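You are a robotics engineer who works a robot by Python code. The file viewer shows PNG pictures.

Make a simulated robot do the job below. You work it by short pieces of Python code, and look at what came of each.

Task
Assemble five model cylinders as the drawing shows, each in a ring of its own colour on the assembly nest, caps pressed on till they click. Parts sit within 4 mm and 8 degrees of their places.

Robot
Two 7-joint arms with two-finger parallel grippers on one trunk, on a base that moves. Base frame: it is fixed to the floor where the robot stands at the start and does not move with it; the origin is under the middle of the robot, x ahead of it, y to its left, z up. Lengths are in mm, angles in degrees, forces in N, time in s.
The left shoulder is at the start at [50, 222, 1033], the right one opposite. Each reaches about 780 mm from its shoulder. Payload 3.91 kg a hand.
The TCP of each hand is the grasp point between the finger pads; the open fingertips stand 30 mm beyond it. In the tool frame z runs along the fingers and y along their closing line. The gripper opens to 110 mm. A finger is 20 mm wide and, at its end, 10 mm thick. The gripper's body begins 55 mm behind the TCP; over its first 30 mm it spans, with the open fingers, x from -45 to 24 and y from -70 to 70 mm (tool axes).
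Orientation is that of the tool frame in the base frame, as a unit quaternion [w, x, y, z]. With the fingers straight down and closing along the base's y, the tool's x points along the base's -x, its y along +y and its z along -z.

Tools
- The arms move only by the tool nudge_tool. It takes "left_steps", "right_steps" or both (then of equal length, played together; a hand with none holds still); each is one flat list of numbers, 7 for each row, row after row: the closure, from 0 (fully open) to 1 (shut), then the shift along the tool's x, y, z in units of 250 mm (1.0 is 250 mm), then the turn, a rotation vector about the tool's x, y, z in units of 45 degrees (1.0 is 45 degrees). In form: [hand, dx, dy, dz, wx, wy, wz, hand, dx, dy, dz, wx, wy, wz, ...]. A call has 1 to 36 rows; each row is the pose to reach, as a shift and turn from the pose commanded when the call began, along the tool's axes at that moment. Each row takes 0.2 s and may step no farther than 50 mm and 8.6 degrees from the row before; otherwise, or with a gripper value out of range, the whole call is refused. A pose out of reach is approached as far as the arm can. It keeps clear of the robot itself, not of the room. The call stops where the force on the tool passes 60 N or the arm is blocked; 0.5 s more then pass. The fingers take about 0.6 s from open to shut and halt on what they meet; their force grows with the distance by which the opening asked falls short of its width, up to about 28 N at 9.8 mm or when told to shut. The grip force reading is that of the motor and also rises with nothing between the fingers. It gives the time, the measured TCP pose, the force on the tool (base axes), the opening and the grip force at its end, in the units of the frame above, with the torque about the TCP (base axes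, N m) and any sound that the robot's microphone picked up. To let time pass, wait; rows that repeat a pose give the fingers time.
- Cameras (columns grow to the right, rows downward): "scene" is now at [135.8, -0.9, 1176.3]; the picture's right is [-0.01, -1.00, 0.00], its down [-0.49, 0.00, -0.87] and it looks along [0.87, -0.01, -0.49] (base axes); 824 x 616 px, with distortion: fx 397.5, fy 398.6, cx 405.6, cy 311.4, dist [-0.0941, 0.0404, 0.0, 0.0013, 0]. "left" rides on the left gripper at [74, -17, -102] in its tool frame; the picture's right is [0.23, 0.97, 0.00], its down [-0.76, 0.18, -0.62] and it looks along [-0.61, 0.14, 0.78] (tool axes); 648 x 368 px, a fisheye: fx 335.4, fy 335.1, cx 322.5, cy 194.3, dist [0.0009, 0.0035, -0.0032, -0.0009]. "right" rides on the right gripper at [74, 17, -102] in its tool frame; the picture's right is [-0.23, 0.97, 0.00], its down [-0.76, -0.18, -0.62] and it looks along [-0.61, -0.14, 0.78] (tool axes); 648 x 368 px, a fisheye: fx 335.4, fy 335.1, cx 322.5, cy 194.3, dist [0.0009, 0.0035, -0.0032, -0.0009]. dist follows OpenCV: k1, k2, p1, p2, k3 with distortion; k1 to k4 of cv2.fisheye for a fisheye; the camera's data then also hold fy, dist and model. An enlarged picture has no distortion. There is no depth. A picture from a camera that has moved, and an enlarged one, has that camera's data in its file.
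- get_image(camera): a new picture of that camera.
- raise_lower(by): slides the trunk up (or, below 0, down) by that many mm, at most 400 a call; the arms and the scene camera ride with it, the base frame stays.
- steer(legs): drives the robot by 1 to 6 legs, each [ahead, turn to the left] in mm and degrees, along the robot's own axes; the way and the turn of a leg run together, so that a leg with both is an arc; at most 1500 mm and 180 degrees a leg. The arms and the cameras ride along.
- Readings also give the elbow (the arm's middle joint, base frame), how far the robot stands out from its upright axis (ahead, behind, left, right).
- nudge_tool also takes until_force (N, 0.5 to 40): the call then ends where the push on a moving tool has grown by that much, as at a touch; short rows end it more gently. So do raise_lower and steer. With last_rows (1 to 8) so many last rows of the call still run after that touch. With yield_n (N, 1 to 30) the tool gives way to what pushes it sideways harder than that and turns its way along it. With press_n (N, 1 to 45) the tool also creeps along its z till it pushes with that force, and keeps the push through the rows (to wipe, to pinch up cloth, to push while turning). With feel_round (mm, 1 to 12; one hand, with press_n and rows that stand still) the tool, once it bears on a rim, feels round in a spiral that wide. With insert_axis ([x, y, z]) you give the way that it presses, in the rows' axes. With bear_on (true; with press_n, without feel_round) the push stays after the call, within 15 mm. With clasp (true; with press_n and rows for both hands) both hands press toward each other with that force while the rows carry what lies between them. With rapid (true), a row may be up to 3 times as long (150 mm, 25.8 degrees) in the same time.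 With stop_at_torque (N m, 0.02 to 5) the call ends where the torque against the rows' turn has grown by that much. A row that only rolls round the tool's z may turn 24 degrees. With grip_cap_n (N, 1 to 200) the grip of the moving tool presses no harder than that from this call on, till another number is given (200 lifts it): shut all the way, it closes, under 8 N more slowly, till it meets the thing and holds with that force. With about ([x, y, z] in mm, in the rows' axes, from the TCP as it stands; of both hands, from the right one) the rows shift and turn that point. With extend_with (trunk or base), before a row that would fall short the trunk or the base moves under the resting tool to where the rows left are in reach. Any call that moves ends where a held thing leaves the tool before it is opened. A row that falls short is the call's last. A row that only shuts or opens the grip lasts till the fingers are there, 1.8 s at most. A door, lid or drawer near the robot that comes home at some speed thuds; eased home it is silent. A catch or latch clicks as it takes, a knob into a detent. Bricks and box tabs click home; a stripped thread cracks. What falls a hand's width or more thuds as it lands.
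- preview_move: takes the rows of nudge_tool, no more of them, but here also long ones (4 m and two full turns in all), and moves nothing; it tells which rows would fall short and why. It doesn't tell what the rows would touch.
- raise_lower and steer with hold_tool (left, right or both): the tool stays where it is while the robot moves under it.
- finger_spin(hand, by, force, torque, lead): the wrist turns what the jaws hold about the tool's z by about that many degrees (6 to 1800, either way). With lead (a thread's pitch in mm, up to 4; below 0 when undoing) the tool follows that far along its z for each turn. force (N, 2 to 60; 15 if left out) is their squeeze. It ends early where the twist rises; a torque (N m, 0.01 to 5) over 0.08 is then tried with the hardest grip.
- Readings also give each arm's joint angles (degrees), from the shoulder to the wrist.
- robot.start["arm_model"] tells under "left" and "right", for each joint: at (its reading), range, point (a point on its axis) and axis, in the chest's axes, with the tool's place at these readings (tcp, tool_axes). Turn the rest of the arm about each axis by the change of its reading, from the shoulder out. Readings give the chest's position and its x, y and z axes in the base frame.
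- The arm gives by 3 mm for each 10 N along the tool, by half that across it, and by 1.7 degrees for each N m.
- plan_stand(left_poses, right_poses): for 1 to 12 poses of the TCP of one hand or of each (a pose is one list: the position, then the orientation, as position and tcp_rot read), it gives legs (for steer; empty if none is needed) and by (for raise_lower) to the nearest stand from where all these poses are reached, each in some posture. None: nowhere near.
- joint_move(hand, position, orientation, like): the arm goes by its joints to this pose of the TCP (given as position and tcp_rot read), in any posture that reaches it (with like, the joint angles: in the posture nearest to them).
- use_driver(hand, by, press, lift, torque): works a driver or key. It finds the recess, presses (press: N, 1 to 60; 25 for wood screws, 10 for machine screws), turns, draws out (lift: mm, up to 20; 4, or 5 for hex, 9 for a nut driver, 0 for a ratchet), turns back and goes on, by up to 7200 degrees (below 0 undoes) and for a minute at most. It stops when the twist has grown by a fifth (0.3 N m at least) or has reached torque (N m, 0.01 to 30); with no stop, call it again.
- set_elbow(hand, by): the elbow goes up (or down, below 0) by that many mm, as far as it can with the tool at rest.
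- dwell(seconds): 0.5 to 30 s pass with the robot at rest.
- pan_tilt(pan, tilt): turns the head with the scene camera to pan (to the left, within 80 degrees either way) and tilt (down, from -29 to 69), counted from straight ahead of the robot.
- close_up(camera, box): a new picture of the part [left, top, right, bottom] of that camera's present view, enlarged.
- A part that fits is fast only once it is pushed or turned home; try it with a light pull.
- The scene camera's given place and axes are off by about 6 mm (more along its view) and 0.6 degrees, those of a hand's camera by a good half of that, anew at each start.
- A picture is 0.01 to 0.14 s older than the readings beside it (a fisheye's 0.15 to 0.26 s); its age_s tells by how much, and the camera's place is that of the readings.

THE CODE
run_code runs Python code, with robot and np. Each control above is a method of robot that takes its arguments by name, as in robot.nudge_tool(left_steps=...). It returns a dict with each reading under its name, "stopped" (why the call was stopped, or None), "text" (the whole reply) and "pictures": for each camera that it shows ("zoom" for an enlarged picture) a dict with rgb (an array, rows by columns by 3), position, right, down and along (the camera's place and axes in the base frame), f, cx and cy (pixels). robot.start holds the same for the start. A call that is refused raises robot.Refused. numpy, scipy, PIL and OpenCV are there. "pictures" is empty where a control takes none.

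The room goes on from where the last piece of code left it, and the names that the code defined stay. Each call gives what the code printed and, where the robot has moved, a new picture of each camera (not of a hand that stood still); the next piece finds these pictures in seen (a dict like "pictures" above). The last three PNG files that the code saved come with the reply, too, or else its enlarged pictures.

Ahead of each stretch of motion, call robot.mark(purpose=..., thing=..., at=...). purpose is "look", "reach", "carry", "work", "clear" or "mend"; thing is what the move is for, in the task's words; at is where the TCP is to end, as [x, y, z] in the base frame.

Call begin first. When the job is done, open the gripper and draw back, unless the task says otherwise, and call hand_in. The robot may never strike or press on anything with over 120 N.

Request:
begin()

```text
The code runs in /workdir/runs/start0.
time: 0.0
left_position: [376.4, 147.5, 1025.6]
left_tcp_rot: [0.0, -0.001, 1.0, 0.001]
left_contact_force: [0.9, -0.2, 0.3]
left_torque: [-0.01, 0.02, -0.01]
left_grip_width: 110.2
left_finger_force: 0.0
left_joint angles: [111.1, 40.3, -79.9, 106.9, -66.8, 107.2, -108.3]
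left_elbow: [273.0, 399.1, 1121.2]
right_position: [369.3, -163.0, 1085.9]
right_tcp_rot: [0.0, 0.0, 1.0, -0.001]
right_contact_force: [0.0, 0.2, -0.8]
right_torque: [-0.01, -0.01, -0.02]
right_grip_width: 110.3
right_finger_force: 0.1
right_joint angles: [116.3, 39.7, -75.7, 100.5, -61.9, 115.2, -110.2]
right_elbow: [265.5, -396.3, 1143.4]
trunk travel left (down, up): [-275.0, 207.0]
robot x, y, heading: [2.0, -0.1, 0.1]
stands out: [421.0, 293.0, 463.0, 464.0]
chest position: [-0.1, -0.5, 1032.7]
chest axes: [[1.0, 0.0, 0.0], [0.0, 1.0, 0.0], [0.0, 0.0, 1.0]]
head pan, tilt: [-0.6, 29.3]
at 0 s; pictures: scene, right, left
```

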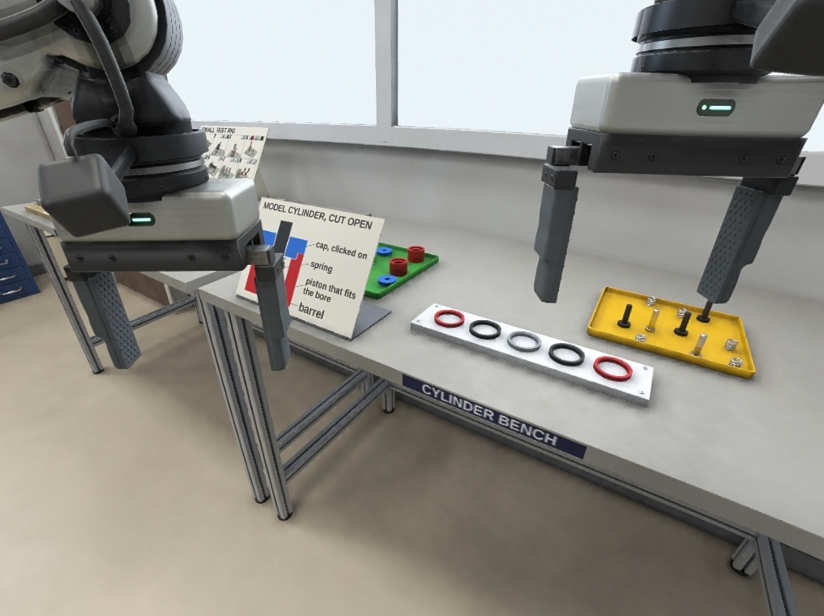

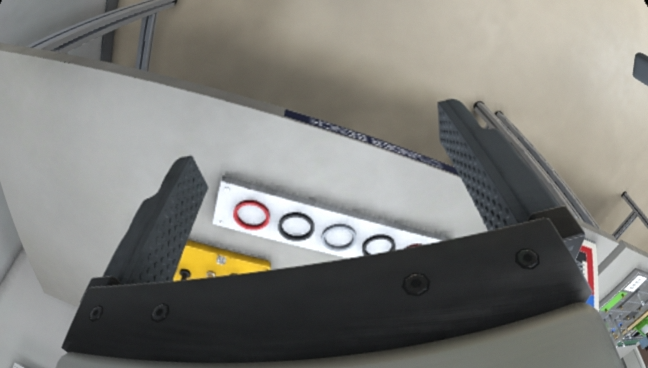

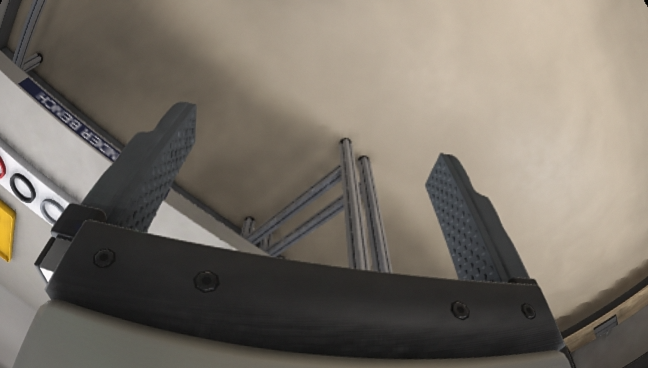

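```python
import pprint
from PIL import Image
print(robot.start.keys())
pprint.pprint(robot.start['arm_model'])
S0=robot.start['pictures']['scene']
print({k:v for k,v in S0.items() if k!='rgb'})
for i,b in enumerate([[230,190,400,350],[400,280,680,420],[570,260,780,400]]):
    r=robot.close_up(camera='scene',box=b)
    z=r['pictures']['zoom']
    print({k:v for k,v in z.items() if k!='rgb'}, z['rgb'].shape)
    Image.fromarray(z['rgb']).save(f'z{i}.png')
print(r['text'])
```

```text
dict_keys(['stopped', 'text', 'time', 'left_position', 'left_tcp_rot', 'left_contact_force', 'left_torque', 'left_grip_width', 'left_finger_force', 'left_joint angles', 'left_elbow', 'right_position', 'right_tcp_rot', 'right_contact_force', 'right_torque', 'right_grip_width', 'right_finger_force', 'right_joint angles', 'right_elbow', 'trunk travel left (down, up)', 'robot x, y, heading', 'stands out', 'chest position', 'chest axes', 'head pan, tilt', 'pictures', 'arm_model'])
{'left': {'at': [111.07, 40.32, -79.88, 106.86, -66.81, 107.23, -108.35],
          'axis': [[0.0, -1.0, 0.0],
                   [-0.3596, 0.0, 0.9331],
                   [-0.7115, -0.647, -0.2742],
                   [0.46, -0.134, -0.8777],
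                   [-0.302, 0.906, -0.2966],
                   [0.9486, 0.3163, 0.0004],
                   [-0.0005, 0.0003, 1.0]],
          'point': [[50.0, 157.8, 0.0],
                    [50.0, 222.2, 0.0],
                    [113.5, 280.0, 24.5],
                    [272.4, 399.8, 89.4],
                    [316.9, 324.3, 124.3],
                    [376.0, 146.9, 182.4],
                    [376.1, 146.9, 127.4]],
          'range': [[-66.0, 170.0],
                    [-23.0, 147.0],
                    [-147.0, 147.0],
                    [2.0, 144.0],
                    [-164.0, 164.0],
                    [-115.0, 115.0],
                    [-172.0, 172.0]],
          'slides': [False, False, False, False, False, False, False],
          'tcp': [376.1, 146.8, -7.6],
          'tool_axes': [[-1.0, -0.0016, -0.0005],
                        [-0.0016, 1.0, -0.0003],
                        [0.0005, -0.0003, -1.0]]},
 'right': {'at': [116.32, 39.66, -75.72, 100.45, -61.94, 115.16, -110.19],
           'axis': [[0.0, -1.0, 0.0],
                    [0.4435, 0.0, -0.8963],
                    [0.69, -0.6383, 0.3414],
                    [-0.5709, -0.1899, 0.7988],
                    [0.3124, 0.8494, 0.4252],
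                    [-0.9386, 0.3451, 0.0001],
                    [-0.0001, 0.0001, -1.0]],
           'point': [[50.0, -157.8, 0.0],
                     [50.0, -222.2, 0.0],
                     [111.6, -279.2, 30.5],
                     [264.2, -397.3, 111.5],
                     [308.2, -328.8, 159.2],
                     [369.4, -162.5, 242.5],
                     [369.4, -162.5, 187.5]],
           'range': [[-66.0, 170.0],
                     [-23.0, 147.0],
                     [-147.0, 147.0],
                     [2.0, 144.0],
                     [-164.0, 164.0],
                     [-115.0, 115.0],
                     [-172.0, 172.0]],
           'slides': [False, False, False, False, False, False, False],
           'tcp': [369.4, -162.5, 52.5],
           'tool_axes': [[-1.0, 0.0, 0.0001],
                         [0.0, 1.0, 0.0001],
                         [-0.0001, 0.0001, -1.0]]}}
{'position': array([ 1.3580e+02, -9.0000e-01,  1.1763e+03]), 'right': array([-0.0099, -1.    ,  0.    ]), 'down': array([-0.4897,  0.0048, -0.8719]), 'along': array([ 0.8718, -0.0086, -0.4897]), 'f': 397.5, 'cx': 405.6, 'cy': 311.4, 'fy': 398.6, 'dist': array([-0.0941,  0.0404,  0.    ,  0.0013,  0.    ]), 'model': 'radial', 'age_s': 0.104}
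{'position': array([ 1.3580e+02, -9.0000e-01,  1.1763e+03]), 'right': array([-0.0099, -1.    ,  0.    ]), 'down': array([-0.4897,  0.0048, -0.8719]), 'along': array([ 0.8718, -0.0086, -0.4897]), 'f': 1489.9, 'cx': 760.6, 'cy': 465.9, 'age_s': 0.104} (613, 824, 3)
{'position': array([ 1.3580e+02, -9.0000e-01,  1.1763e+03]), 'right': array([-0.0099, -1.    ,  0.    ]), 'down': array([-0.4897,  0.0048, -0.8719]), 'along': array([ 0.8718, -0.0086, -0.4897]), 'f': 1125.2, 'cx': 15.9, 'cy': 192.8, 'age_s': 0.104} (613, 824, 3)
{'position': array([ 1.3580e+02, -9.0000e-01,  1.1763e+03]), 'right': array([-0.0099, -1.    ,  0.    ]), 'down': array([-0.4897,  0.0048, -0.8719]), 'along': array([ 0.8718, -0.0086, -0.4897]), 'f': 1439.8, 'cx': -603.9, 'cy': 235.5, 'age_s': 0.104} (613, 824, 3)
3.62 times; it has an f, cx and cy of its own
at 0 s; pictures: z0.png, z1.png, z2.png
```

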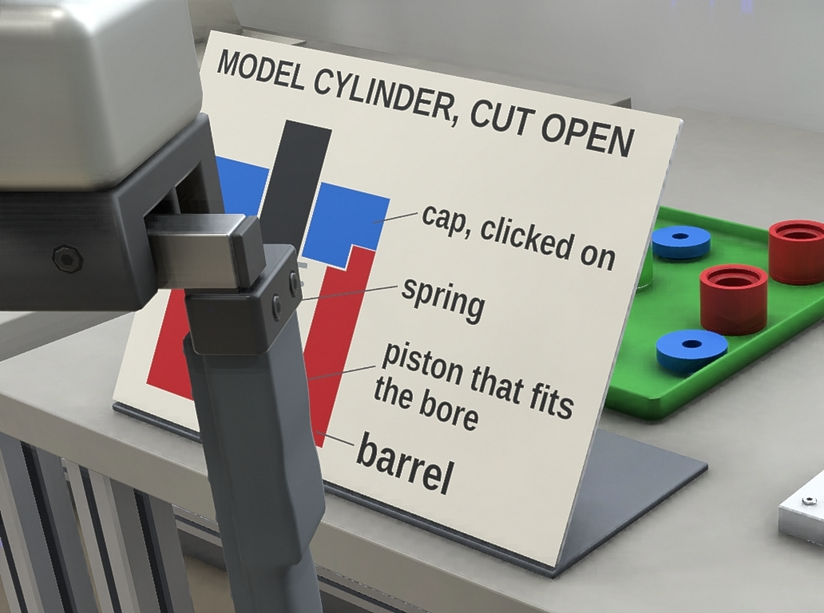

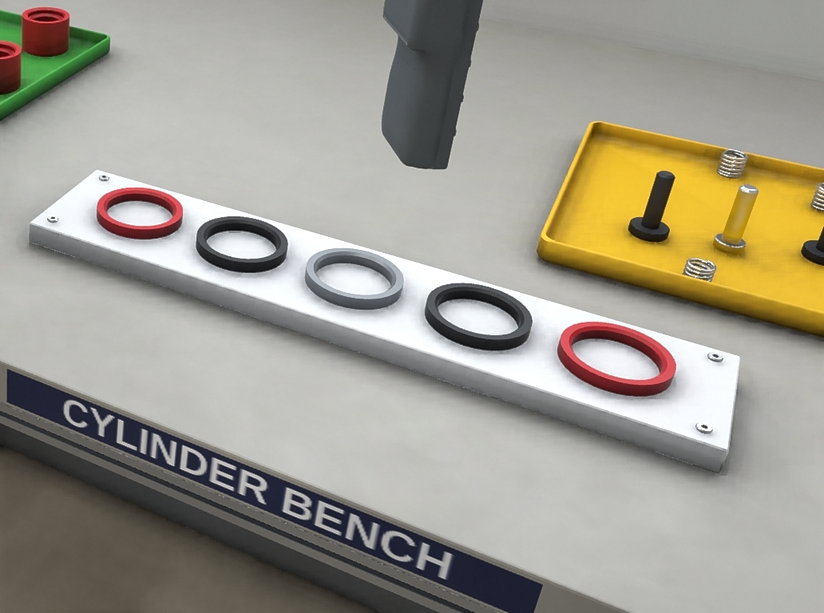

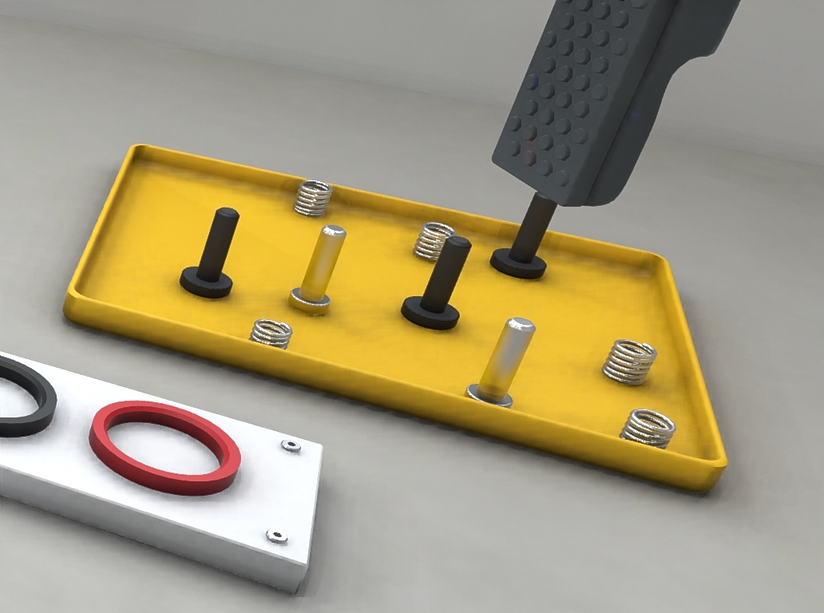

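```python
import cv2, numpy as np
from scipy.spatial.transform import Rotation as Rot
np.set_printoptions(precision=2,suppress=True,linewidth=160)
def ray(P,uv):
    u,v=uv
    f=P['f'];fy=P.get('fy',f)
    K=np.array([[f,0,P['cx']],[0,fy,P['cy']],[0,0,1.]])
    pt=np.array([[[u,v]]],float)
    if 'dist' in P and P.get('model')=='radial':
        x,y=cv2.undistortPointsIter(pt,K,np.array(P['dist'],float),None,None,(3,100,1e-9))[0,0]
    elif 'dist' in P:
        x,y=cv2.fisheye.undistortPoints(pt,K,np.array(P['dist'],float).reshape(4,1))[0,0]
    else:
        x=(u-P['cx'])/f;y=(v-P['cy'])/fy
    d=x*np.array(P['right'])+y*np.array(P['down'])+np.array(P['along'])
    return np.array(P['position'],float),d/np.linalg.norm(d)
def proj(P,X):
    X=np.atleast_2d(np.array(X,float))-np.array(P['position'])
    c=np.stack([X@P['right'],X@P['down'],X@P['along']],1)
    f=P['f'];fy=P.get('fy',f)
    K=np.array([[f,0,P['cx']],[0,fy,P['cy']],[0,0,1.]])
    if 'dist' in P and P.get('model')=='radial':
        o=cv2.projectPoints(c,np.zeros(3),np.zeros(3),K,np.array(P['dist'],float))[0][:,0]
    elif 'dist' in P:
        o=cv2.fisheye.projectPoints(c[:,None,:],np.zeros(3),np.zeros(3),K,np.array(P['dist'],float).reshape(4,1))[0][:,0]
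    else:
        o=np.stack([f*c[:,0]/c[:,2]+P['cx'],fy*c[:,1]/c[:,2]+P['cy']],1)
    return o
def onz(P,uv,z):
    o,d=ray(P,uv); return o+d*(z-o[2])/d[2]
def tri(obs):
    A=np.zeros((3,3));b=np.zeros(3)
    rs=[ray(P,uv) for P,uv in obs]
    for o,d in rs:
        M=np.eye(3)-np.outer(d,d);A+=M;b+=M@o
    X=np.linalg.solve(A,b)
    return X,[round(float(np.linalg.norm(np.cross(X-o,d))),1) for o,d in rs]
R0=robot.start['pictures']['right'];L0=robot.start['pictures']['left']
print({k:v for k,v in R0.items() if k!='rgb'})
for s,rr in [((613,368),(251.5,213)),((566.5,353),(296.5,225)),((524,341),(339,236)),((485.5,329),(379.5,245))]:
    print(tri([(S0,s),(R0,rr)]))
r=robot.close_up(camera='right',box=[190,150,470,300]); ZR=r['pictures']['zoom'];Image.fromarray(ZR['rgb']).save('z0.png')
r=robot.close_up(camera='scene',box=[170,110,290,200]); Image.fromarray(r['pictures']['zoom']['rgb']).save('z1.png')
r=robot.close_up(camera='scene',box=[340,220,460,310]); Image.fromarray(r['pictures']['zoom']['rgb']).save('z2.png')
```

```text
{'position': array([ 295. , -144.3, 1187. ]), 'right': array([ 0.23,  0.97, -0.  ]), 'down': array([ 0.76, -0.18,  0.62]), 'along': array([ 0.61, -0.14, -0.78]), 'f': 335.4, 'cx': 322.5, 'cy': 194.3, 'fy': 335.1, 'dist': array([ 0.,  0., -0., -0.]), 'model': 'fisheye', 'age_s': 0.203}
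(array([ 596.15, -320.37,  816.47]), [4.9, 4.9])
(array([ 633.88, -260.97,  817.85]), [4.3, 4.3])
(array([ 676.48, -204.15,  813.09]), [3.2, 3.2])
(array([ 705.99, -143.75,  819.2 ]), [2.1, 2.1])
at 0 s; pictures: z0.png, z1.png, z2.png
```

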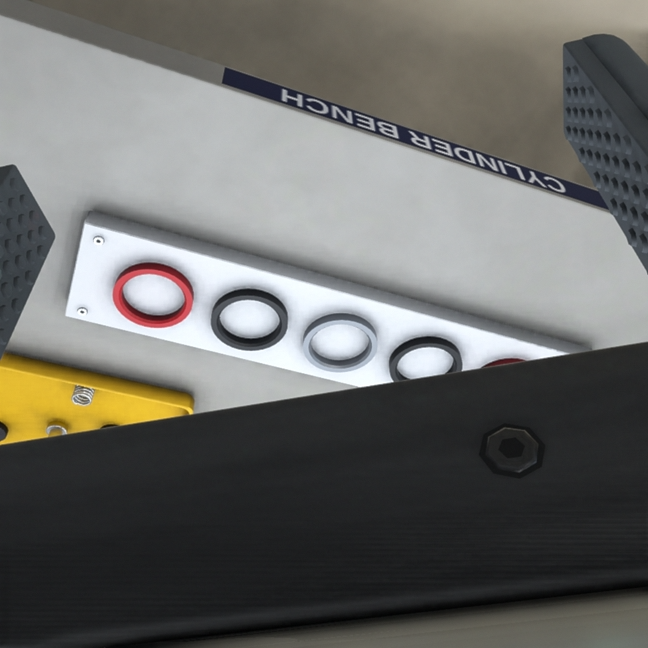

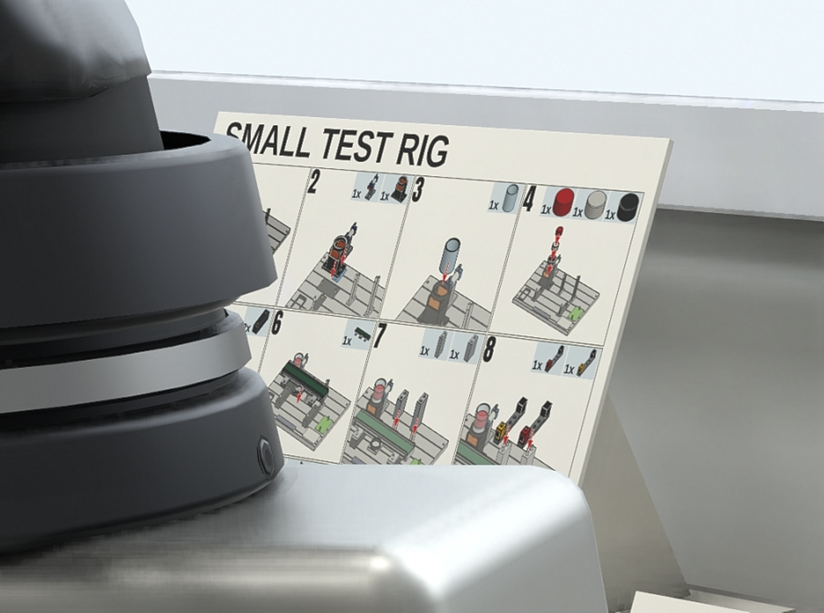

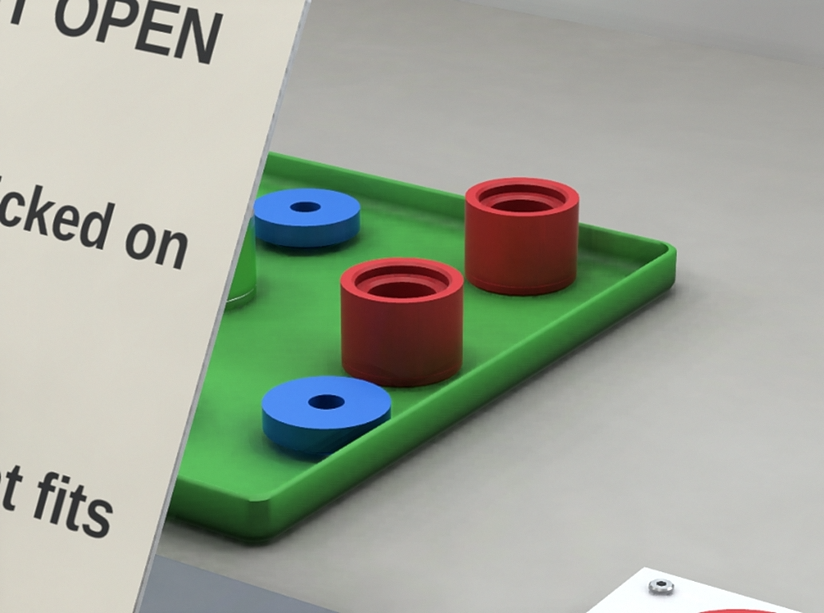

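```python
for n,uv,z in [('ring1',(449.5,317.5),815),('ring2',(485.5,329),815),('ring3',(524,341),815),('ring4',(566.5,353),815),('ring5',(613,368),815),
 ('edgeL',(198,289),797),('edge',(403,373),797),('edge',(587,447),797),('edgeR',(823,543),797),
 ('Y',(607,288),810),('Y',(741,316),810),('Y',(755,372),810),('Y',(588,326),810),
 ('G',(438,256),810),('G',(378,294),810),('sign',(352,339),797),('sign',(237,294),797),('signb',(392,312),797),('back',(600,243),797),('back',(820,285),797)]:
    print(n,onz(S0,uv,z))
print(onz(S0,(285,518),0),onz(S0,(388,410),0),onz(S0,(740,570),0))
```

```text
ring1 [755.76 -86.4  815.  ]
ring2 [ 715.78 -144.53  815.  ]
ring3 [ 677.58 -201.64  815.  ]
ring4 [ 642.25 -260.75  815.  ]
ring5 [ 601.88 -318.47  815.  ]
edgeL [917.26 454.3  797.  ]
edge [619.08  -1.67 797.  ]
edge [ 468.21 -227.77  797.  ]
edgeR [ 345.09 -411.05  797.  ]
Y [ 886.19 -441.53  810.  ]
Y [ 763.41 -654.38  810.  ]
Y [ 592.51 -542.98  810.  ]
Y [ 731.28 -334.2   810.  ]
G [1070.03  -91.34  810.  ]
G [860.83  48.33 810.  ]
sign [714.27  86.61 797.  ]
sign [890.95 354.97 797.  ]
signb [808.94  18.9  797.  ]
back [1209.02 -574.34  797.  ]
back [ 927.62 -979.95  797.  ]
[889.94 377.54   0.  ] [1384.85   61.06    0.  ] [ 707.26 -965.72    0.  ]
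at 0 s; pictures: none, as the robot has not moved
```

```python
th=np.radians(-33.5); nv=np.array([np.cos(th),np.sin(th),0]); tv=np.array([-np.sin(th),np.cos(th),0]); zv=np.array([0,0,1.])
def nt(X): X=np.array(X); return np.array([X@nv,X@tv,X[2]])
def B(n,t,z): return n*nv+t*tv+z*zv
def ont(P,uv,t):
    o,d=ray(P,uv); return o+d*(t-o@tv)/(d@tv)
print('sign top right',nt(ont(S0,(383.5,218),466)),'top left',nt(ont(S0,(261,197),788)))
for n,uv in [('pb',(624,324)),('ps',(652,329)),('pb',(681,331)),('pb',(703,318)),('ps',(697,353)),('s',(651,305)),('s',(682,316)),('s',(641,342)),('s',(731,348)),('s',(735,366)),('red',(417,259)),('red',(398,273)),('cap',(385,254)),('cap',(387,283))]:
    print(n,nt(onz(S0,uv,800)))
def qdown(yaw_deg,tilt=0):
    R=Rot.from_euler('z',yaw_deg,degrees=True)*Rot.from_euler('y',180-tilt,degrees=True)
    x,y,z,w=R.as_quat(); return [w,x,y,z]
q=qdown(-33.5)
Lp=[list(B(*p))+q for p in [(920,690,845),(920,540,845),(720,690,845),(677,67,850),(677,345,850),(677,67,920)]]
Rp=[list(B(*p))+q for p in [(965,-90,845),(965,70,845),(820,-100,845),(677,67,850),(677,345,850),(677,345,920)]]
r=robot.plan_stand(left_poses=Lp,right_poses=Rp); print(r['text'])
```

```text
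sign top right [649.43 466.   985.51] top left [650.96 788.   982.64]
pb [857.95  69.16 800.  ]
ps [867.34  21.53 800.  ]
pb [889.44 -26.01 800.  ]
pb [969.6  -63.11 800.  ]
ps [823.03 -51.32 800.  ]
s [972.16  30.48 800.  ]
s [955.39 -26.69 800.  ]
s [807.82  35.09 800.  ]
s [ 873.38 -103.28  800.  ]
s [ 814.13 -104.93  800.  ]
red [918.2 561.  800. ]
red [819.68 552.68 800.  ]
cap [902.63 649.3  800.  ]
cap [761.17 542.73 800.  ]
legs: [[450.0, 0.0], [0.0, -30.0]]
by: 0.0
at 0 s; pictures: scene
```

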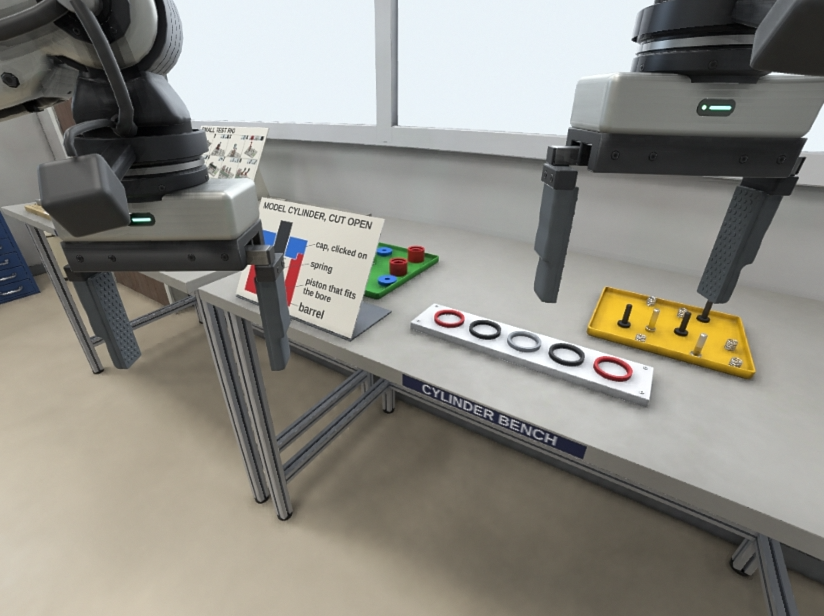

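```python
robot.mark(purpose='look',thing='bench edge and assembly nest',at=[376,147,1026])
r=robot.pan_tilt(pan=0,tilt=56); print(r['text'])
```

```text
time: 1.3
left_position: [376.4, 147.5, 1025.6]
left_tcp_rot: [0.0, -0.001, 1.0, 0.001]
left_contact_force: [0.0, -0.7, -0.1]
left_torque: [-0.03, 0.0, -0.02]
left_grip_width: 110.2
left_finger_force: 0.1
left_joint angles: [111.1, 40.3, -79.9, 106.9, -66.8, 107.2, -108.4]
left_elbow: [273.0, 399.1, 1121.2]
right_position: [369.3, -163.0, 1085.9]
right_tcp_rot: [0.0, 0.0, 1.0, -0.001]
right_contact_force: [-0.5, -1.5, 0.1]
right_torque: [0.03, 0.01, 0.03]
right_grip_width: 110.3
right_finger_force: 0.1
right_joint angles: [116.3, 39.7, -75.7, 100.5, -61.9, 115.2, -110.2]
right_elbow: [265.5, -396.3, 1143.4]
trunk travel left (down, up): [-275.0, 207.0]
robot x, y, heading: [2.0, -0.1, 0.1]
stands out: [421.0, 293.0, 463.0, 464.0]
chest position: [-0.1, -0.5, 1032.7]
chest axes: [[1.0, 0.0, 0.0], [0.0, 1.0, 0.0], [0.0, 0.0, 1.0]]
head pan, tilt: [0.1, 56.0]
at 1 s; pictures: scene
```

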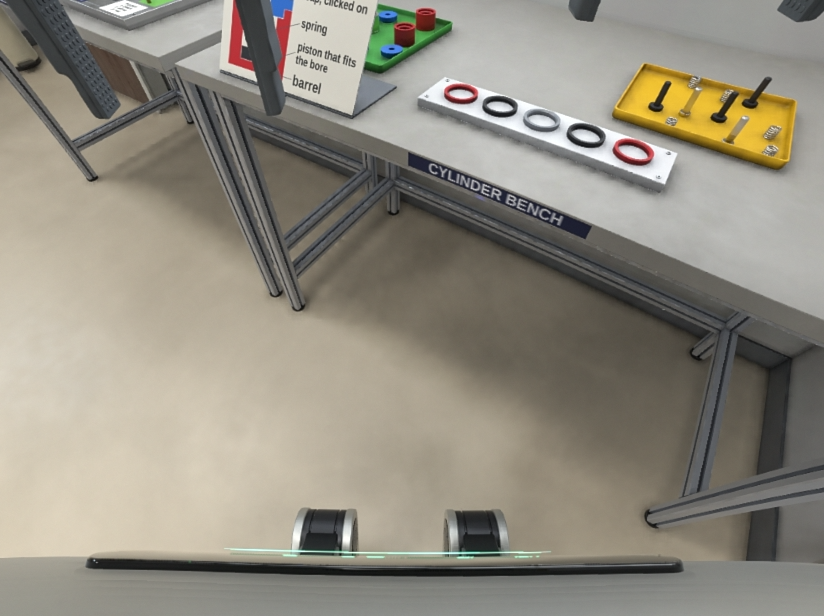

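```python
S1=seen['scene']; print({k:v for k,v in S1.items() if k!='rgb'})
for uv in [(400,555),(325,510),(475,510),(100,555)]:
    print(uv,[onz(S1,uv,z) for z in (1100,800,100)])
print('legs',nt(onz(S1,(298,308),0)),nt(onz(S1,(650,520),0)),nt(onz(S1,(393,212),0)))
for uv in [(408,153),(591,226),(176,64),(823,320)]: print(nt(onz(S1,uv,797)))
r=robot.close_up(camera='scene',box=[200,0,400,130])
```

```text
{'position': array([ 114.3,    0.1, 1136. ]), 'right': array([ 0., -1.,  0.]), 'down': array([-0.83, -0.  , -0.56]), 'along': array([ 0.56,  0.  , -0.83]), 'f': 397.5, 'cx': 405.6, 'cy': 311.4, 'fy': 398.6, 'dist': array([-0.09,  0.04,  0.  ,  0.  ,  0.  ]), 'model': 'radial', 'age_s': 0.118}
(400, 555) [array([ 115.41,    0.56, 1100.  ]), array([124.69,   4.4 , 800.  ]), array([146.34,  13.34, 100.  ])]
(325, 510) [array([ 118.67,    6.84, 1100.  ]), array([155.1 ,  62.97, 800.  ]), array([240.1 , 193.95, 100.  ])]
(475, 510) [array([ 118.71,   -5.66, 1100.  ]), array([155.5 , -53.65, 800.  ]), array([ 241.32, -165.64,  100.  ])]
(100, 555) [array([ 114.95,   24.77, 1100.  ]), array([120.36, 230.39, 800.  ]), array([132.99, 710.16, 100.  ])]
legs [538.09 808.3    0.  ] [ 538.53 -414.52    0.  ] [1121.01  806.99    0.  ]
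[515.42 337.93 797.  ]
[517.92  69.25 797.  ]
[520.46 880.98 797.  ]
[ 522.91 -187.59  797.  ]
at 1 s; pictures: 012_zoom.png
```

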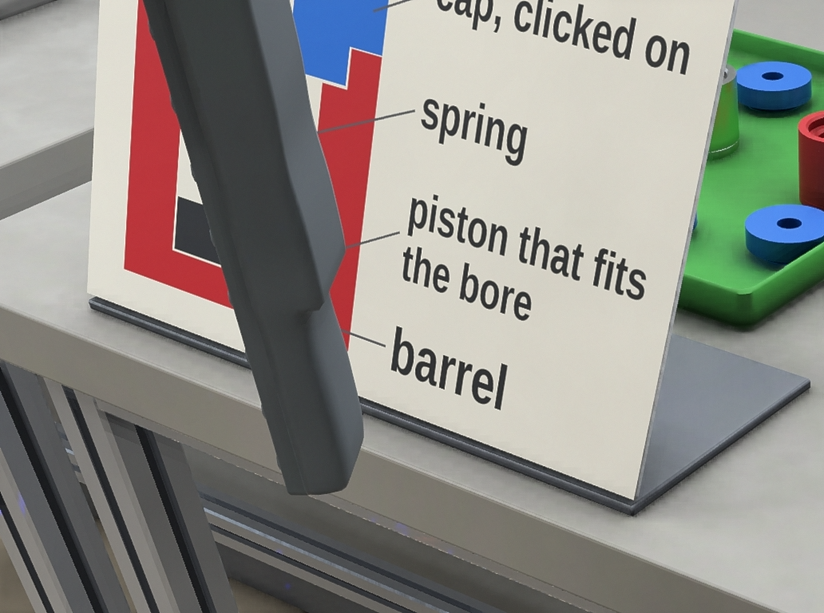

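```python
from scipy.optimize import fsolve
def sim(legs,x=2.,y=-0.1,h=0.1):
    h=np.radians(h)
    for a,t in legs:
        t=np.radians(t)
        c=a if abs(t)<1e-6 else a*np.sin(t/2)/(t/2)
        x+=c*np.cos(h+t/2);y+=c*np.sin(h+t/2);h+=t
    return x,y,np.degrees(h)
goal=B(362,245,0)
def mk(p): return [[p[0],p[1]],[220*np.radians(p[1]+33.6),-(p[1]+33.6)]]
p=fsolve(lambda p: np.array(sim(mk(p))[:2])-goal[:2],[250,12])
legs=[[round(float(a),1),round(float(b),1)] for a,b in mk(p)]; print(legs,sim(legs),goal)
robot.mark(purpose='reach',thing='assembly nest',at=[float(v) for v in B(738,392,1125)])
r=robot.raise_lower(by=100); print(r['stopped'])
r=robot.steer(legs=legs); print(r['text'])
print(nt(r['chest position']))
```

```text
[[260.2, 14.8], [185.7, -48.4]] (np.float64(437.1160630930424), np.float64(4.643090449407037), np.float64(-33.49999999999999)) [437.09   4.5    0.  ]
None
time: 7.4
left_position: [828.6, -76.1, 1124.7]
left_tcp_rot: [0.0, 0.281, 0.96, 0.0]
left_contact_force: [0.9, -0.3, 0.3]
left_torque: [0.0, -0.01, 0.01]
left_grip_width: 110.2
left_finger_force: 0.1
left_joint angles: [111.0, 40.3, -79.9, 106.9, -66.8, 107.2, -108.3]
left_elbow: [880.6, 192.3, 1222.1]
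right_position: [657.3, -331.9, 1185.8]
right_tcp_rot: [0.0, 0.282, 0.959, 0.0]
right_contact_force: [0.1, 0.0, 0.8]
right_torque: [0.0, 0.03, 0.0]
right_grip_width: 110.3
right_finger_force: 0.1
right_joint angles: [116.3, 39.7, -75.7, 100.6, -61.9, 115.1, -110.1]
right_elbow: [441.6, -473.5, 1241.3]
trunk travel left (down, up): [-375.0, 108.0]
robot x, y, heading: [432.4, 2.5, -32.5]
stands out: [421.0, 293.0, 463.0, 465.0]
chest position: [434.6, 3.5, 1132.5]
chest axes: [[0.8411, -0.5409, -0.0001], [0.5409, 0.8411, 0.0001], [0.0, -0.0002, 1.0]]
head pan, tilt: [0.1, 56.0]
[ 360.47  242.79 1132.5 ]
at 7 s; pictures: scene, right, left
```

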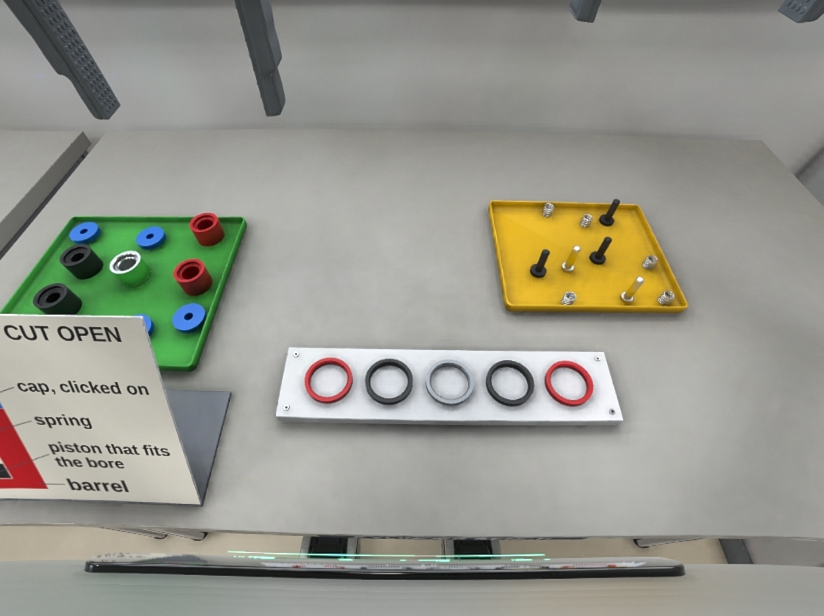

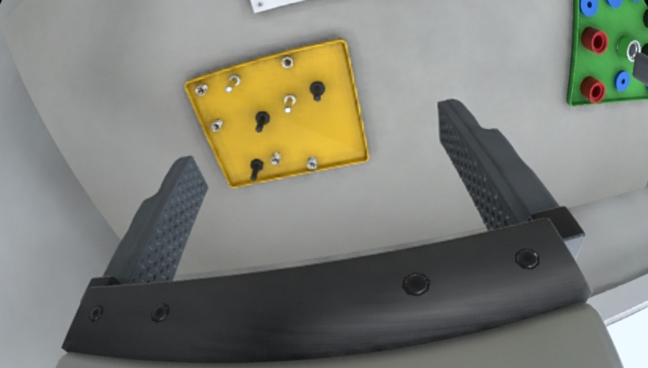

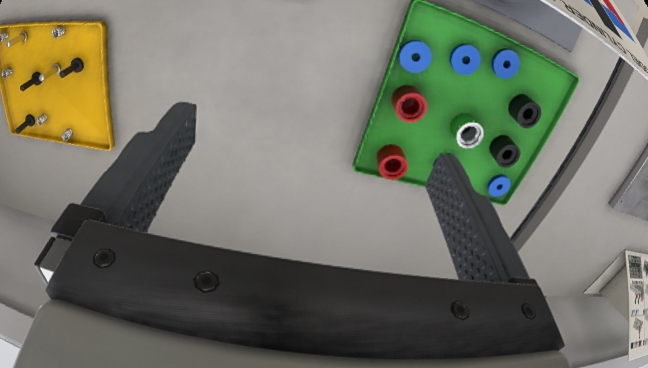

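```python
V={'S':seen['scene'],'L':seen['left'],'R':seen['right']}
state=r
Z={}
def cu(name,cam,box,save=None):
    z=robot.close_up(camera=cam,box=[float(b) for b in box])['pictures']['zoom']; Z[name]=z
    if save is not None: Image.fromarray(z['rgb']).save(save)
    return z
cu('Sg','scene',[20,195,250,365],'z0.png')
cu('Sy','scene',[505,185,695,325],'z1.png')
cu('Sn','scene',[270,300,630,460],'z2.png')
for k in Z: print(k,{a:v for a,v in Z[k].items() if a!='rgb'},Z[k]['rgb'].shape)
```

```text
Sg {'position': array([ 530.5,  -57.5, 1235.8]), 'right': array([-0.54, -0.84, -0.  ]), 'down': array([-0.7 ,  0.45, -0.56]), 'along': array([ 0.47, -0.3 , -0.83]), 'f': 1301.5, 'cx': 1341.6, 'cy': 415.3, 'age_s': 0.117} (613, 824, 3)
Sy {'position': array([ 530.5,  -57.5, 1235.8]), 'right': array([-0.54, -0.84, -0.  ]), 'down': array([-0.7 ,  0.45, -0.56]), 'along': array([ 0.47, -0.3 , -0.83]), 'f': 1618.6, 'cx': -406.8, 'cy': 546.0, 'age_s': 0.117} (613, 824, 3)
Sn {'position': array([ 530.5,  -57.5, 1235.8]), 'right': array([-0.54, -0.84, -0.  ]), 'down': array([-0.7 ,  0.45, -0.56]), 'along': array([ 0.47, -0.3 , -0.83]), 'f': 882.2, 'cx': 308.3, 'cy': 149.0, 'age_s': 0.117} (613, 824, 3)
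at 7 s; pictures: z0.png, z1.png, z2.png
```

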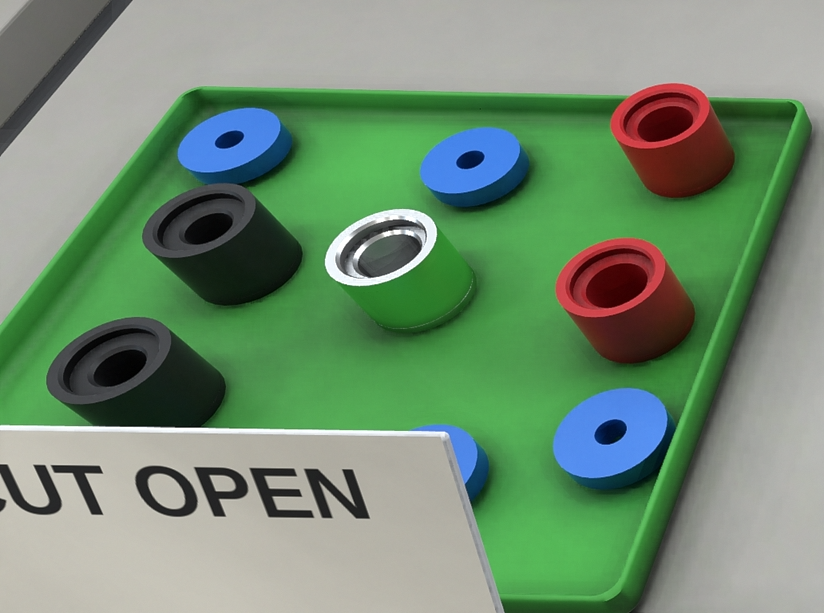

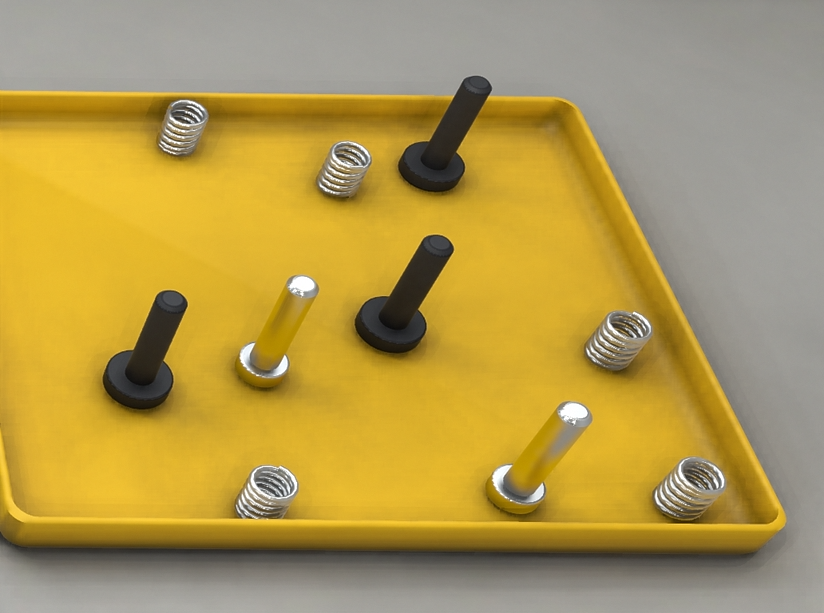

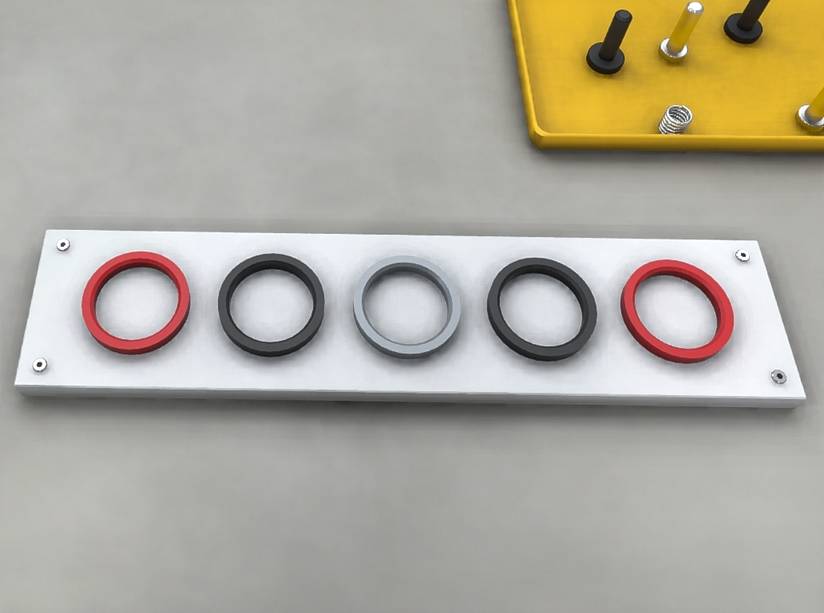

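```python
cu('Lg','left',[365,20,565,210],'z0.png')
cu('Ry','right',[180,35,380,195],'z1.png')
cu('Ls','left',[540,0,648,70],'z2.png')
for k in ['Lg','Ry']: print(k,{a:v for a,v in Z[k].items() if a!='rgb'},Z[k]['rgb'].shape)
```

```text
Lg {'position': array([ 760.2,  -49.9, 1226.3]), 'right': array([ 0.34,  0.94, -0.  ]), 'down': array([ 0.74, -0.26,  0.62]), 'along': array([ 0.59, -0.21, -0.78]), 'f': 741.2, 'cx': -94.5, 'cy': 569.7, 'age_s': 0.195} (648, 648, 3)
Ry {'position': array([ 604.2, -276.5, 1286.4]), 'right': array([ 0.72,  0.7 , -0.  ]), 'down': array([ 0.54, -0.56,  0.62]), 'along': array([ 0.43, -0.45, -0.78]), 'f': 951.7, 'cx': 469.2, 'cy': 585.3, 'age_s': 0.217} (648, 648, 3)
at 7 s; pictures: z0.png, z1.png, z2.png
```

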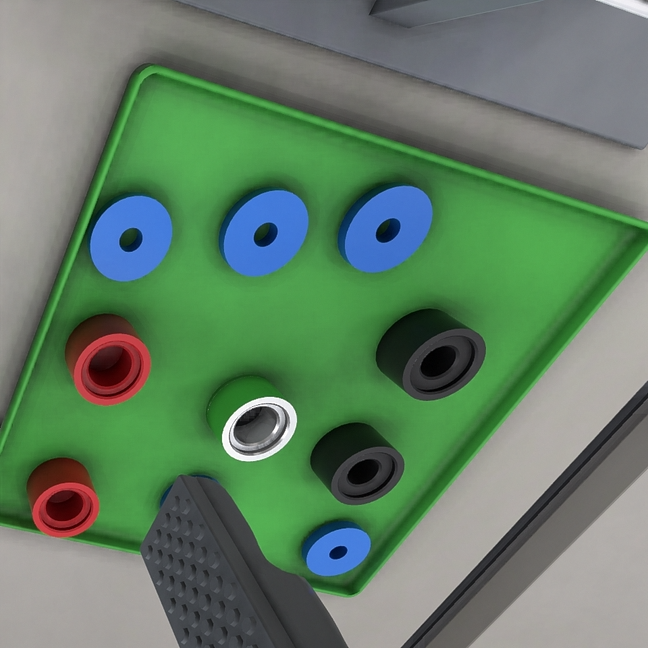

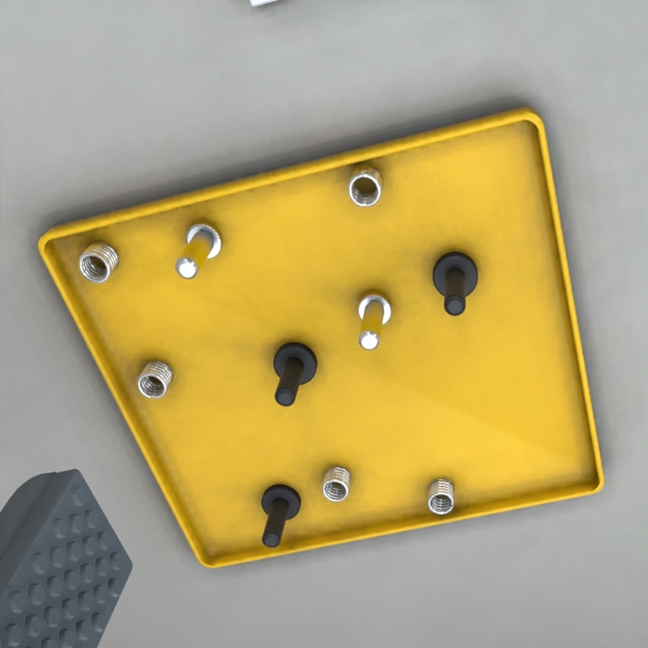

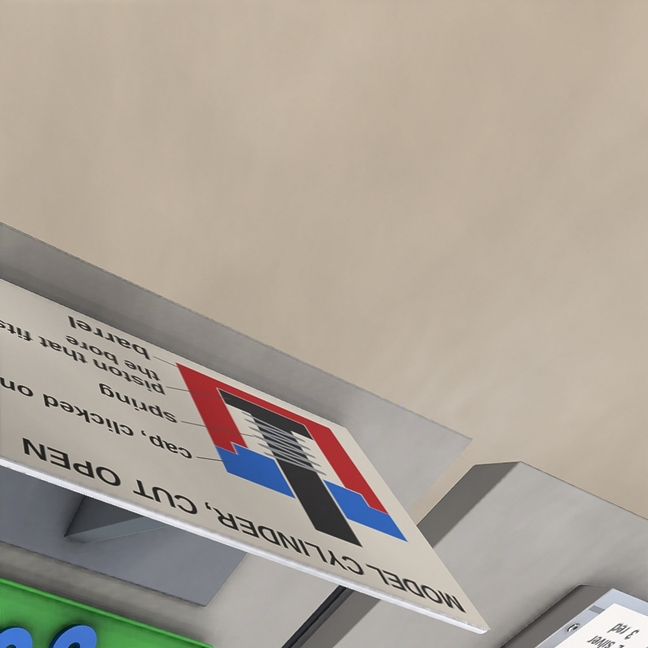

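```python
init={}
for n,a,b in [('redA',(660,115),(66,509)),('redB',(611,278),(112,369)),('silv',(381,248),(259,429)),('blkA',(199,220),(367,472)),('blkB',(108,361),(444,362)),('cap5',(230,139),(338,552)),('cap1',(611,432),(131,239))]:
    X,e=tri([(Z['Sg'],a),(Z['Lg'],b)]); init[n]=X; print(n,nt(X),e)
for n,a,b in [('pb1',(171,299),(455,306)),('ps1',(302,285),(369,340)),('pb2',(437,244),(285,397)),('pb3',(477,84),(271,540)),('ps2',(574,411),(187,268)),
  ('s5',(188,112),(441,503)),('s4',(350,155),(336,490)),('s3',(629,324),(152,385)),('s1',(274,481),(365,190)),('s2',(702,474),(95,267))]:
    X,e=tri([(Z['Sy'],a),(Z['Ry'],b)]); init[n]=X; print(n,nt(X),e)
for i,uv in enumerate([(135,301),(271,303),(407,305),(542,307),(678,309)]):
    print(nt(onz(Z['Sn'],uv,815)))
print(repr(V['S']['right']*1000),V['S']['down']*1000,V['S']['along']*1000)
print(repr(V['L']['right']*1000),V['L']['down']*1000,V['L']['along']*1000)
print(state['left_tcp_rot'],state['left_position'])
```

```text
redA [877.75 532.49 856.84] [2.3, 2.3]
redB [789.15 523.22 857.4 ] [2.4, 2.4]
silv [802.55 616.61 857.07] [2.2, 2.2]
blkA [810.23 686.71 862.95] [2.0, 2.0]
blkB [743.58 685.75 862.1 ] [2.1, 2.1]
cap5 [877.75 725.19 839.52] [1.8, 1.8]
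cap1 [730.26 511.2  841.35] [2.5, 2.5]
pb1 [832.76  60.61 846.92] [3.7, 3.7]
ps1 [841.59  15.33 844.73] [4.0, 4.0]
pb2 [863.5  -36.05 842.08] [4.2, 4.2]
pb3 [952.13 -77.29 835.71] [3.6, 3.6]
ps2 [788.7  -56.53 846.36] [5.0, 5.0]
s5 [963.22  20.65 811.8 ] [2.7, 2.7]
s4 [942.64 -38.05 809.41] [3.2, 3.2]
s3 [ 854.29 -112.73  813.87] [4.8, 4.8]
s1 [778.99  29.81 821.48] [4.3, 4.3]
s2 [ 786.86 -111.5   817.65] [5.0, 5.0]
[662.16 336.97 815.  ]
[662.05 266.83 815.  ]
[661.94 196.89 815.  ]
[661.83 127.65 815.  ]
[661.72  58.09 815.  ]
array([-539.9, -841.7,   -0.1]) [-697.8  447.7 -559.2] [ 470.8 -301.8 -829. ]
array([335.8, 941.9,  -0. ]) [ 736.7 -262.5  623.3] [ 587.  -209.2 -782.1]
[0.0, 0.281, 0.96, 0.0] [828.6, -76.1, 1124.7]
at 7 s; pictures: none, as the robot has not moved
```

```python
from scipy.ndimage import map_coordinates, gaussian_filter
from scipy.optimize import least_squares
from PIL import ImageDraw
def zoom_at(cam,Pview,X,half_mm,minhalf=None):
    X=np.array(X,float)
    uv=proj(Pview,X)[0]
    pts=proj(Pview,[X+half_mm*np.array(d) for d in [(1,0,0),(-1,0,0),(0,1,0),(0,-1,0),(0,0,1),(0,0,-1)]])
    h=np.abs(pts-uv).max()
    H,W=Pview['rgb'].shape[:2]
    h=max(h,minhalf or (50 if cam=='scene' else 45))
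    box=[max(0,uv[0]-h),max(0,uv[1]-h),min(W,uv[0]+h),min(H,uv[1]+h)]
    return robot.close_up(camera=cam,box=[float(b) for b in box])['pictures']['zoom']
def circ(c,r,N=120,a=None):
    if a is None: a=np.linspace(0,2*np.pi,N,endpoint=False)
    return np.array(c)+r*np.stack([np.cos(a),np.sin(a),0*a],1)
def rays(P,uv):
    uv=np.atleast_2d(uv)
    if 'dist' in P: return np.array([ray(P,p)[1] for p in uv])
    d=((uv[:,0]-P['cx'])/P['f'])[:,None]*P['right']+((uv[:,1]-P['cy'])/P['f'])[:,None]*P['down']+P['along']
    return d/np.linalg.norm(d,axis=1)[:,None]
def plane_pts(P,uv,z):
    d=rays(P,uv);o=np.array(P['position']); return o+d*((z-o[2])/d[:,2])[:,None]
def smooth(P,s=1.2):
    k='_sm%g'%s
    if k not in P: P[k]=gaussian_filter(np.sqrt(P['rgb'].astype(float)/255),(s,s,0))
    return P[k]
def gradprof(P,c,r,offs,N=120):
    im=smooth(P)
    a=np.linspace(0,2*np.pi,N,endpoint=False)
    p=proj(P,circ(c,r,a=a)); p2=proj(P,circ(c,r,a=a+1e-3))
    t=p2-p;t/=np.linalg.norm(t,axis=1)[:,None]; n=np.stack([t[:,1],-t[:,0]],1)
    q=p[:,None,:]+n[:,None,:]*offs[None,:,None]
    def samp(q): return np.stack([map_coordinates(im[:,:,k],[q[...,1],q[...,0]],order=1,mode='nearest') for k in range(3)],-1)
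    g=np.linalg.norm(samp(q+n[:,None,:]*0.7)-samp(q-n[:,None,:]*0.7),axis=-1)
    return p,n,g
def coarse(P,c,radii,rng=6,step=0.4,cap=0.02):
    # search xy shift that best lines up all the given concentric circles [(r,dz),...]
    im=smooth(P,1.5)
    gx=np.gradient(im,axis=1);gy=np.gradient(im,axis=0)
    a=np.linspace(0,2*np.pi,72,endpoint=False)
    ps=[];ns=[]
    for r,dz in radii:
        cc=np.array(c)+[0,0,dz]
        p=proj(P,circ(cc,r,a=a));t=proj(P,circ(cc,r,a=a+1e-3))-p;t/=np.linalg.norm(t,axis=1)[:,None]
        ps.append(circ(cc,r,a=a));ns.append(np.stack([t[:,1],-t[:,0]],1))
    X=np.vstack(ps);n=np.vstack(ns)
    g=np.arange(-rng,rng+1e-6,step); D=np.array([(dx,dy,0) for dx in g for dy in g])
    p=proj(P,(X[None]+D[:,None]).reshape(-1,3)).reshape(len(D),len(X),2)
    H,W=im.shape[:2]
    iu=np.clip(np.round(p[...,0]).astype(int),0,W-1);iv=np.clip(np.round(p[...,1]).astype(int),0,H-1)
    s=np.linalg.norm(gx[iv,iu]*n[None,:,0,None]+gy[iv,iu]*n[None,:,1,None],axis=-1)
    s=np.tanh(s/cap).mean(1)
    k=s.argmax(); return np.array(c)+D[k],s[k]
def refine(P,c,r,ws=(6,4,2.5),fixr=False,thr=0.008):
    c=np.array(c,float)
    for w in ws:
        offs=np.arange(-w,w+0.01,0.25)
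        p,n,g=gradprof(P,c,r,offs)
        k=g.argmax(1);gm=g.max(1)
        H,W=P['rgb'].shape[:2]
        e=p+n*offs[k][:,None]
        ok=(k>0)&(k<len(offs)-1)&(gm>thr)&(e[:,0]>2)&(e[:,1]>2)&(e[:,0]<W-3)&(e[:,1]<H-3)
        e=e[ok]
        if len(e)<12: return c,r,e,9.
        X=plane_pts(P,e,c[2])
        sc=np.linalg.norm(c-P['position'])/P['f']
        if fixr:
            f=lambda q:np.hypot(X[:,0]-q[0],X[:,1]-q[1])-r
            s=least_squares(f,c[:2],loss='cauchy',f_scale=0.6*sc);c[:2]=s.x
        else:
            f=lambda q:np.hypot(X[:,0]-q[0],X[:,1]-q[1])-q[2]
            s=least_squares(f,[c[0],c[1],r],loss='cauchy',f_scale=0.6*sc);c[:2]=s.x[:2];r=s.x[2]
        res=f(s.x)
    good=np.abs(res)<1.3*sc
    return c,r,e[good],float(np.sqrt(np.mean(res[good]**2)))
def tile(items,fn,size=330,cols=4):
    # items: (P, centre3d, half_mm, [polylines or points], label)
    rows=(len(items)+cols-1)//cols
    T=Image.new('RGB',(cols*size,rows*size))
    for i,(P,c,h,pts,lab) in enumerate(items):
        uv=proj(P,c)[0]; hp=h*P['f']/max(1,(np.array(c)-P['position'])@P['along'])
        s=size/(2*hp)
        im=Image.fromarray(P['rgb']).transform((size,size),Image.AFFINE,(1/s,0,uv[0]+0.5-hp,0,1/s,uv[1]+0.5-hp),Image.BICUBIC)
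        d=ImageDraw.Draw(im)
        for j,e in enumerate(pts):
            col=[(255,255,0),(0,255,255),(255,0,255),(0,255,0)][j%4]
            for u,v in e:
                x=(u-uv[0]+hp)*s;y=(v-uv[1]+hp)*s
                d.ellipse([x-0.8,y-0.8,x+0.8,y+0.8],fill=col)
        d.text((3,3),lab,fill=(255,255,255))
        T.paste(im,((i%cols)*size,(i//cols)*size))
    T.save(fn)
# per-view first guesses
guess={'S':{},'L':{},'R':{}}
zb,zc=832,815
for n,a,b in [('redA',(660,115),(66,509)),('redB',(611,278),(112,369)),('silv',(381,248),(259,429)),('blkA',(199,220),(367,472)),('blkB',(108,361),(444,362)),('cap5',(230,139),(338,552)),('cap1',(611,432),(131,239)),('cap4',(470,160),None),('cap2',None,(265,234)),('cap3',None,(388,230))]:
    z=zc if n[:3]=='cap' else zb
    if a: guess['S'][n]=onz(Z['Sg'],a,z)
    if b: guess['L'][n]=onz(Z['Lg'],b,z)
for i,uv in enumerate([(135,301),(271,303),(407,305),(542,307),(678,309)]): guess['S']['ring%d'%(i+1)]=onz(Z['Sn'],uv,815)
CAM={'S':'scene','L':'left','R':'right'}
ZZ={}
items=[]
for v in 'SL':
    for n,X in guess[v].items():
        P=zoom_at(CAM[v],V[v],X,34); ZZ[v,n]=P
        r0={'cap':20,'rin':27.5}.get(n[:3],20)
        best=max([(coarse(P,X,[(rr,0)],rng=2)+(rr,)) for rr in r0+np.arange(-1.5,1.6,0.5)],key=lambda q:q[1])
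        c,rr,e,rms=refine(P,best[0],best[2])
        print(v,n,nt(c),round(rr,2),len(e),round(rms,2))
        items.append((P,c,34,[e],v+n))
tile(items[:12],'z0.png');tile(items[12:],'z1.png')
```

```text
S redA [902.76 553.31 832.  ] 20.83 109 0.17
S redB [809.86 544.71 832.  ] 20.96 118 0.14
S silv [824.47 644.   832.  ] 21.06 120 0.15
S blkA [838.15 726.21 832.  ] 21.04 116 0.15
S blkB [765.63 724.28 832.  ] 21.09 116 0.16
S cap5 [902.35 757.59 815.  ] 20.93 120 0.17
S cap1 [746.27 531.68 815.  ] 20.96 120 0.12
S cap4 [891.17 642.91 815.  ] 20.88 120 0.16
S ring1 [663.53 337.07 815.  ] 27.47 117 0.09
S ring2 [661.95 266.78 815.  ] 28.66 65 0.11
S ring3 [663.24 196.95 815.  ] 27.41 112 0.09
S ring4 [662.98 127.21 815.  ] 27.31 115 0.08
S ring5 [662.79  57.66 815.  ] 27.26 118 0.1
L redA [894.89 541.13 832.  ] 21.16 119 0.07
L redB [800.13 531.33 832.  ] 21.19 120 0.06
L silv [813.71 630.89 832.  ] 21.2 120 0.05
L blkA [824.9  709.85 832.  ] 18.03 62 0.19
L blkB [753.09 709.65 832.  ] 21.11 116 0.08
L cap5 [892.29 745.32 815.  ] 20.99 120 0.07
L cap1 [736.82 518.12 815.  ] 21.13 120 0.04
L cap2 [717.56 585.22 815.  ] 21.11 120 0.04
L cap3 [700.45 645.83 815.  ] 21.09 120 0.05
at 7 s; pictures: z0.png, z1.png
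```

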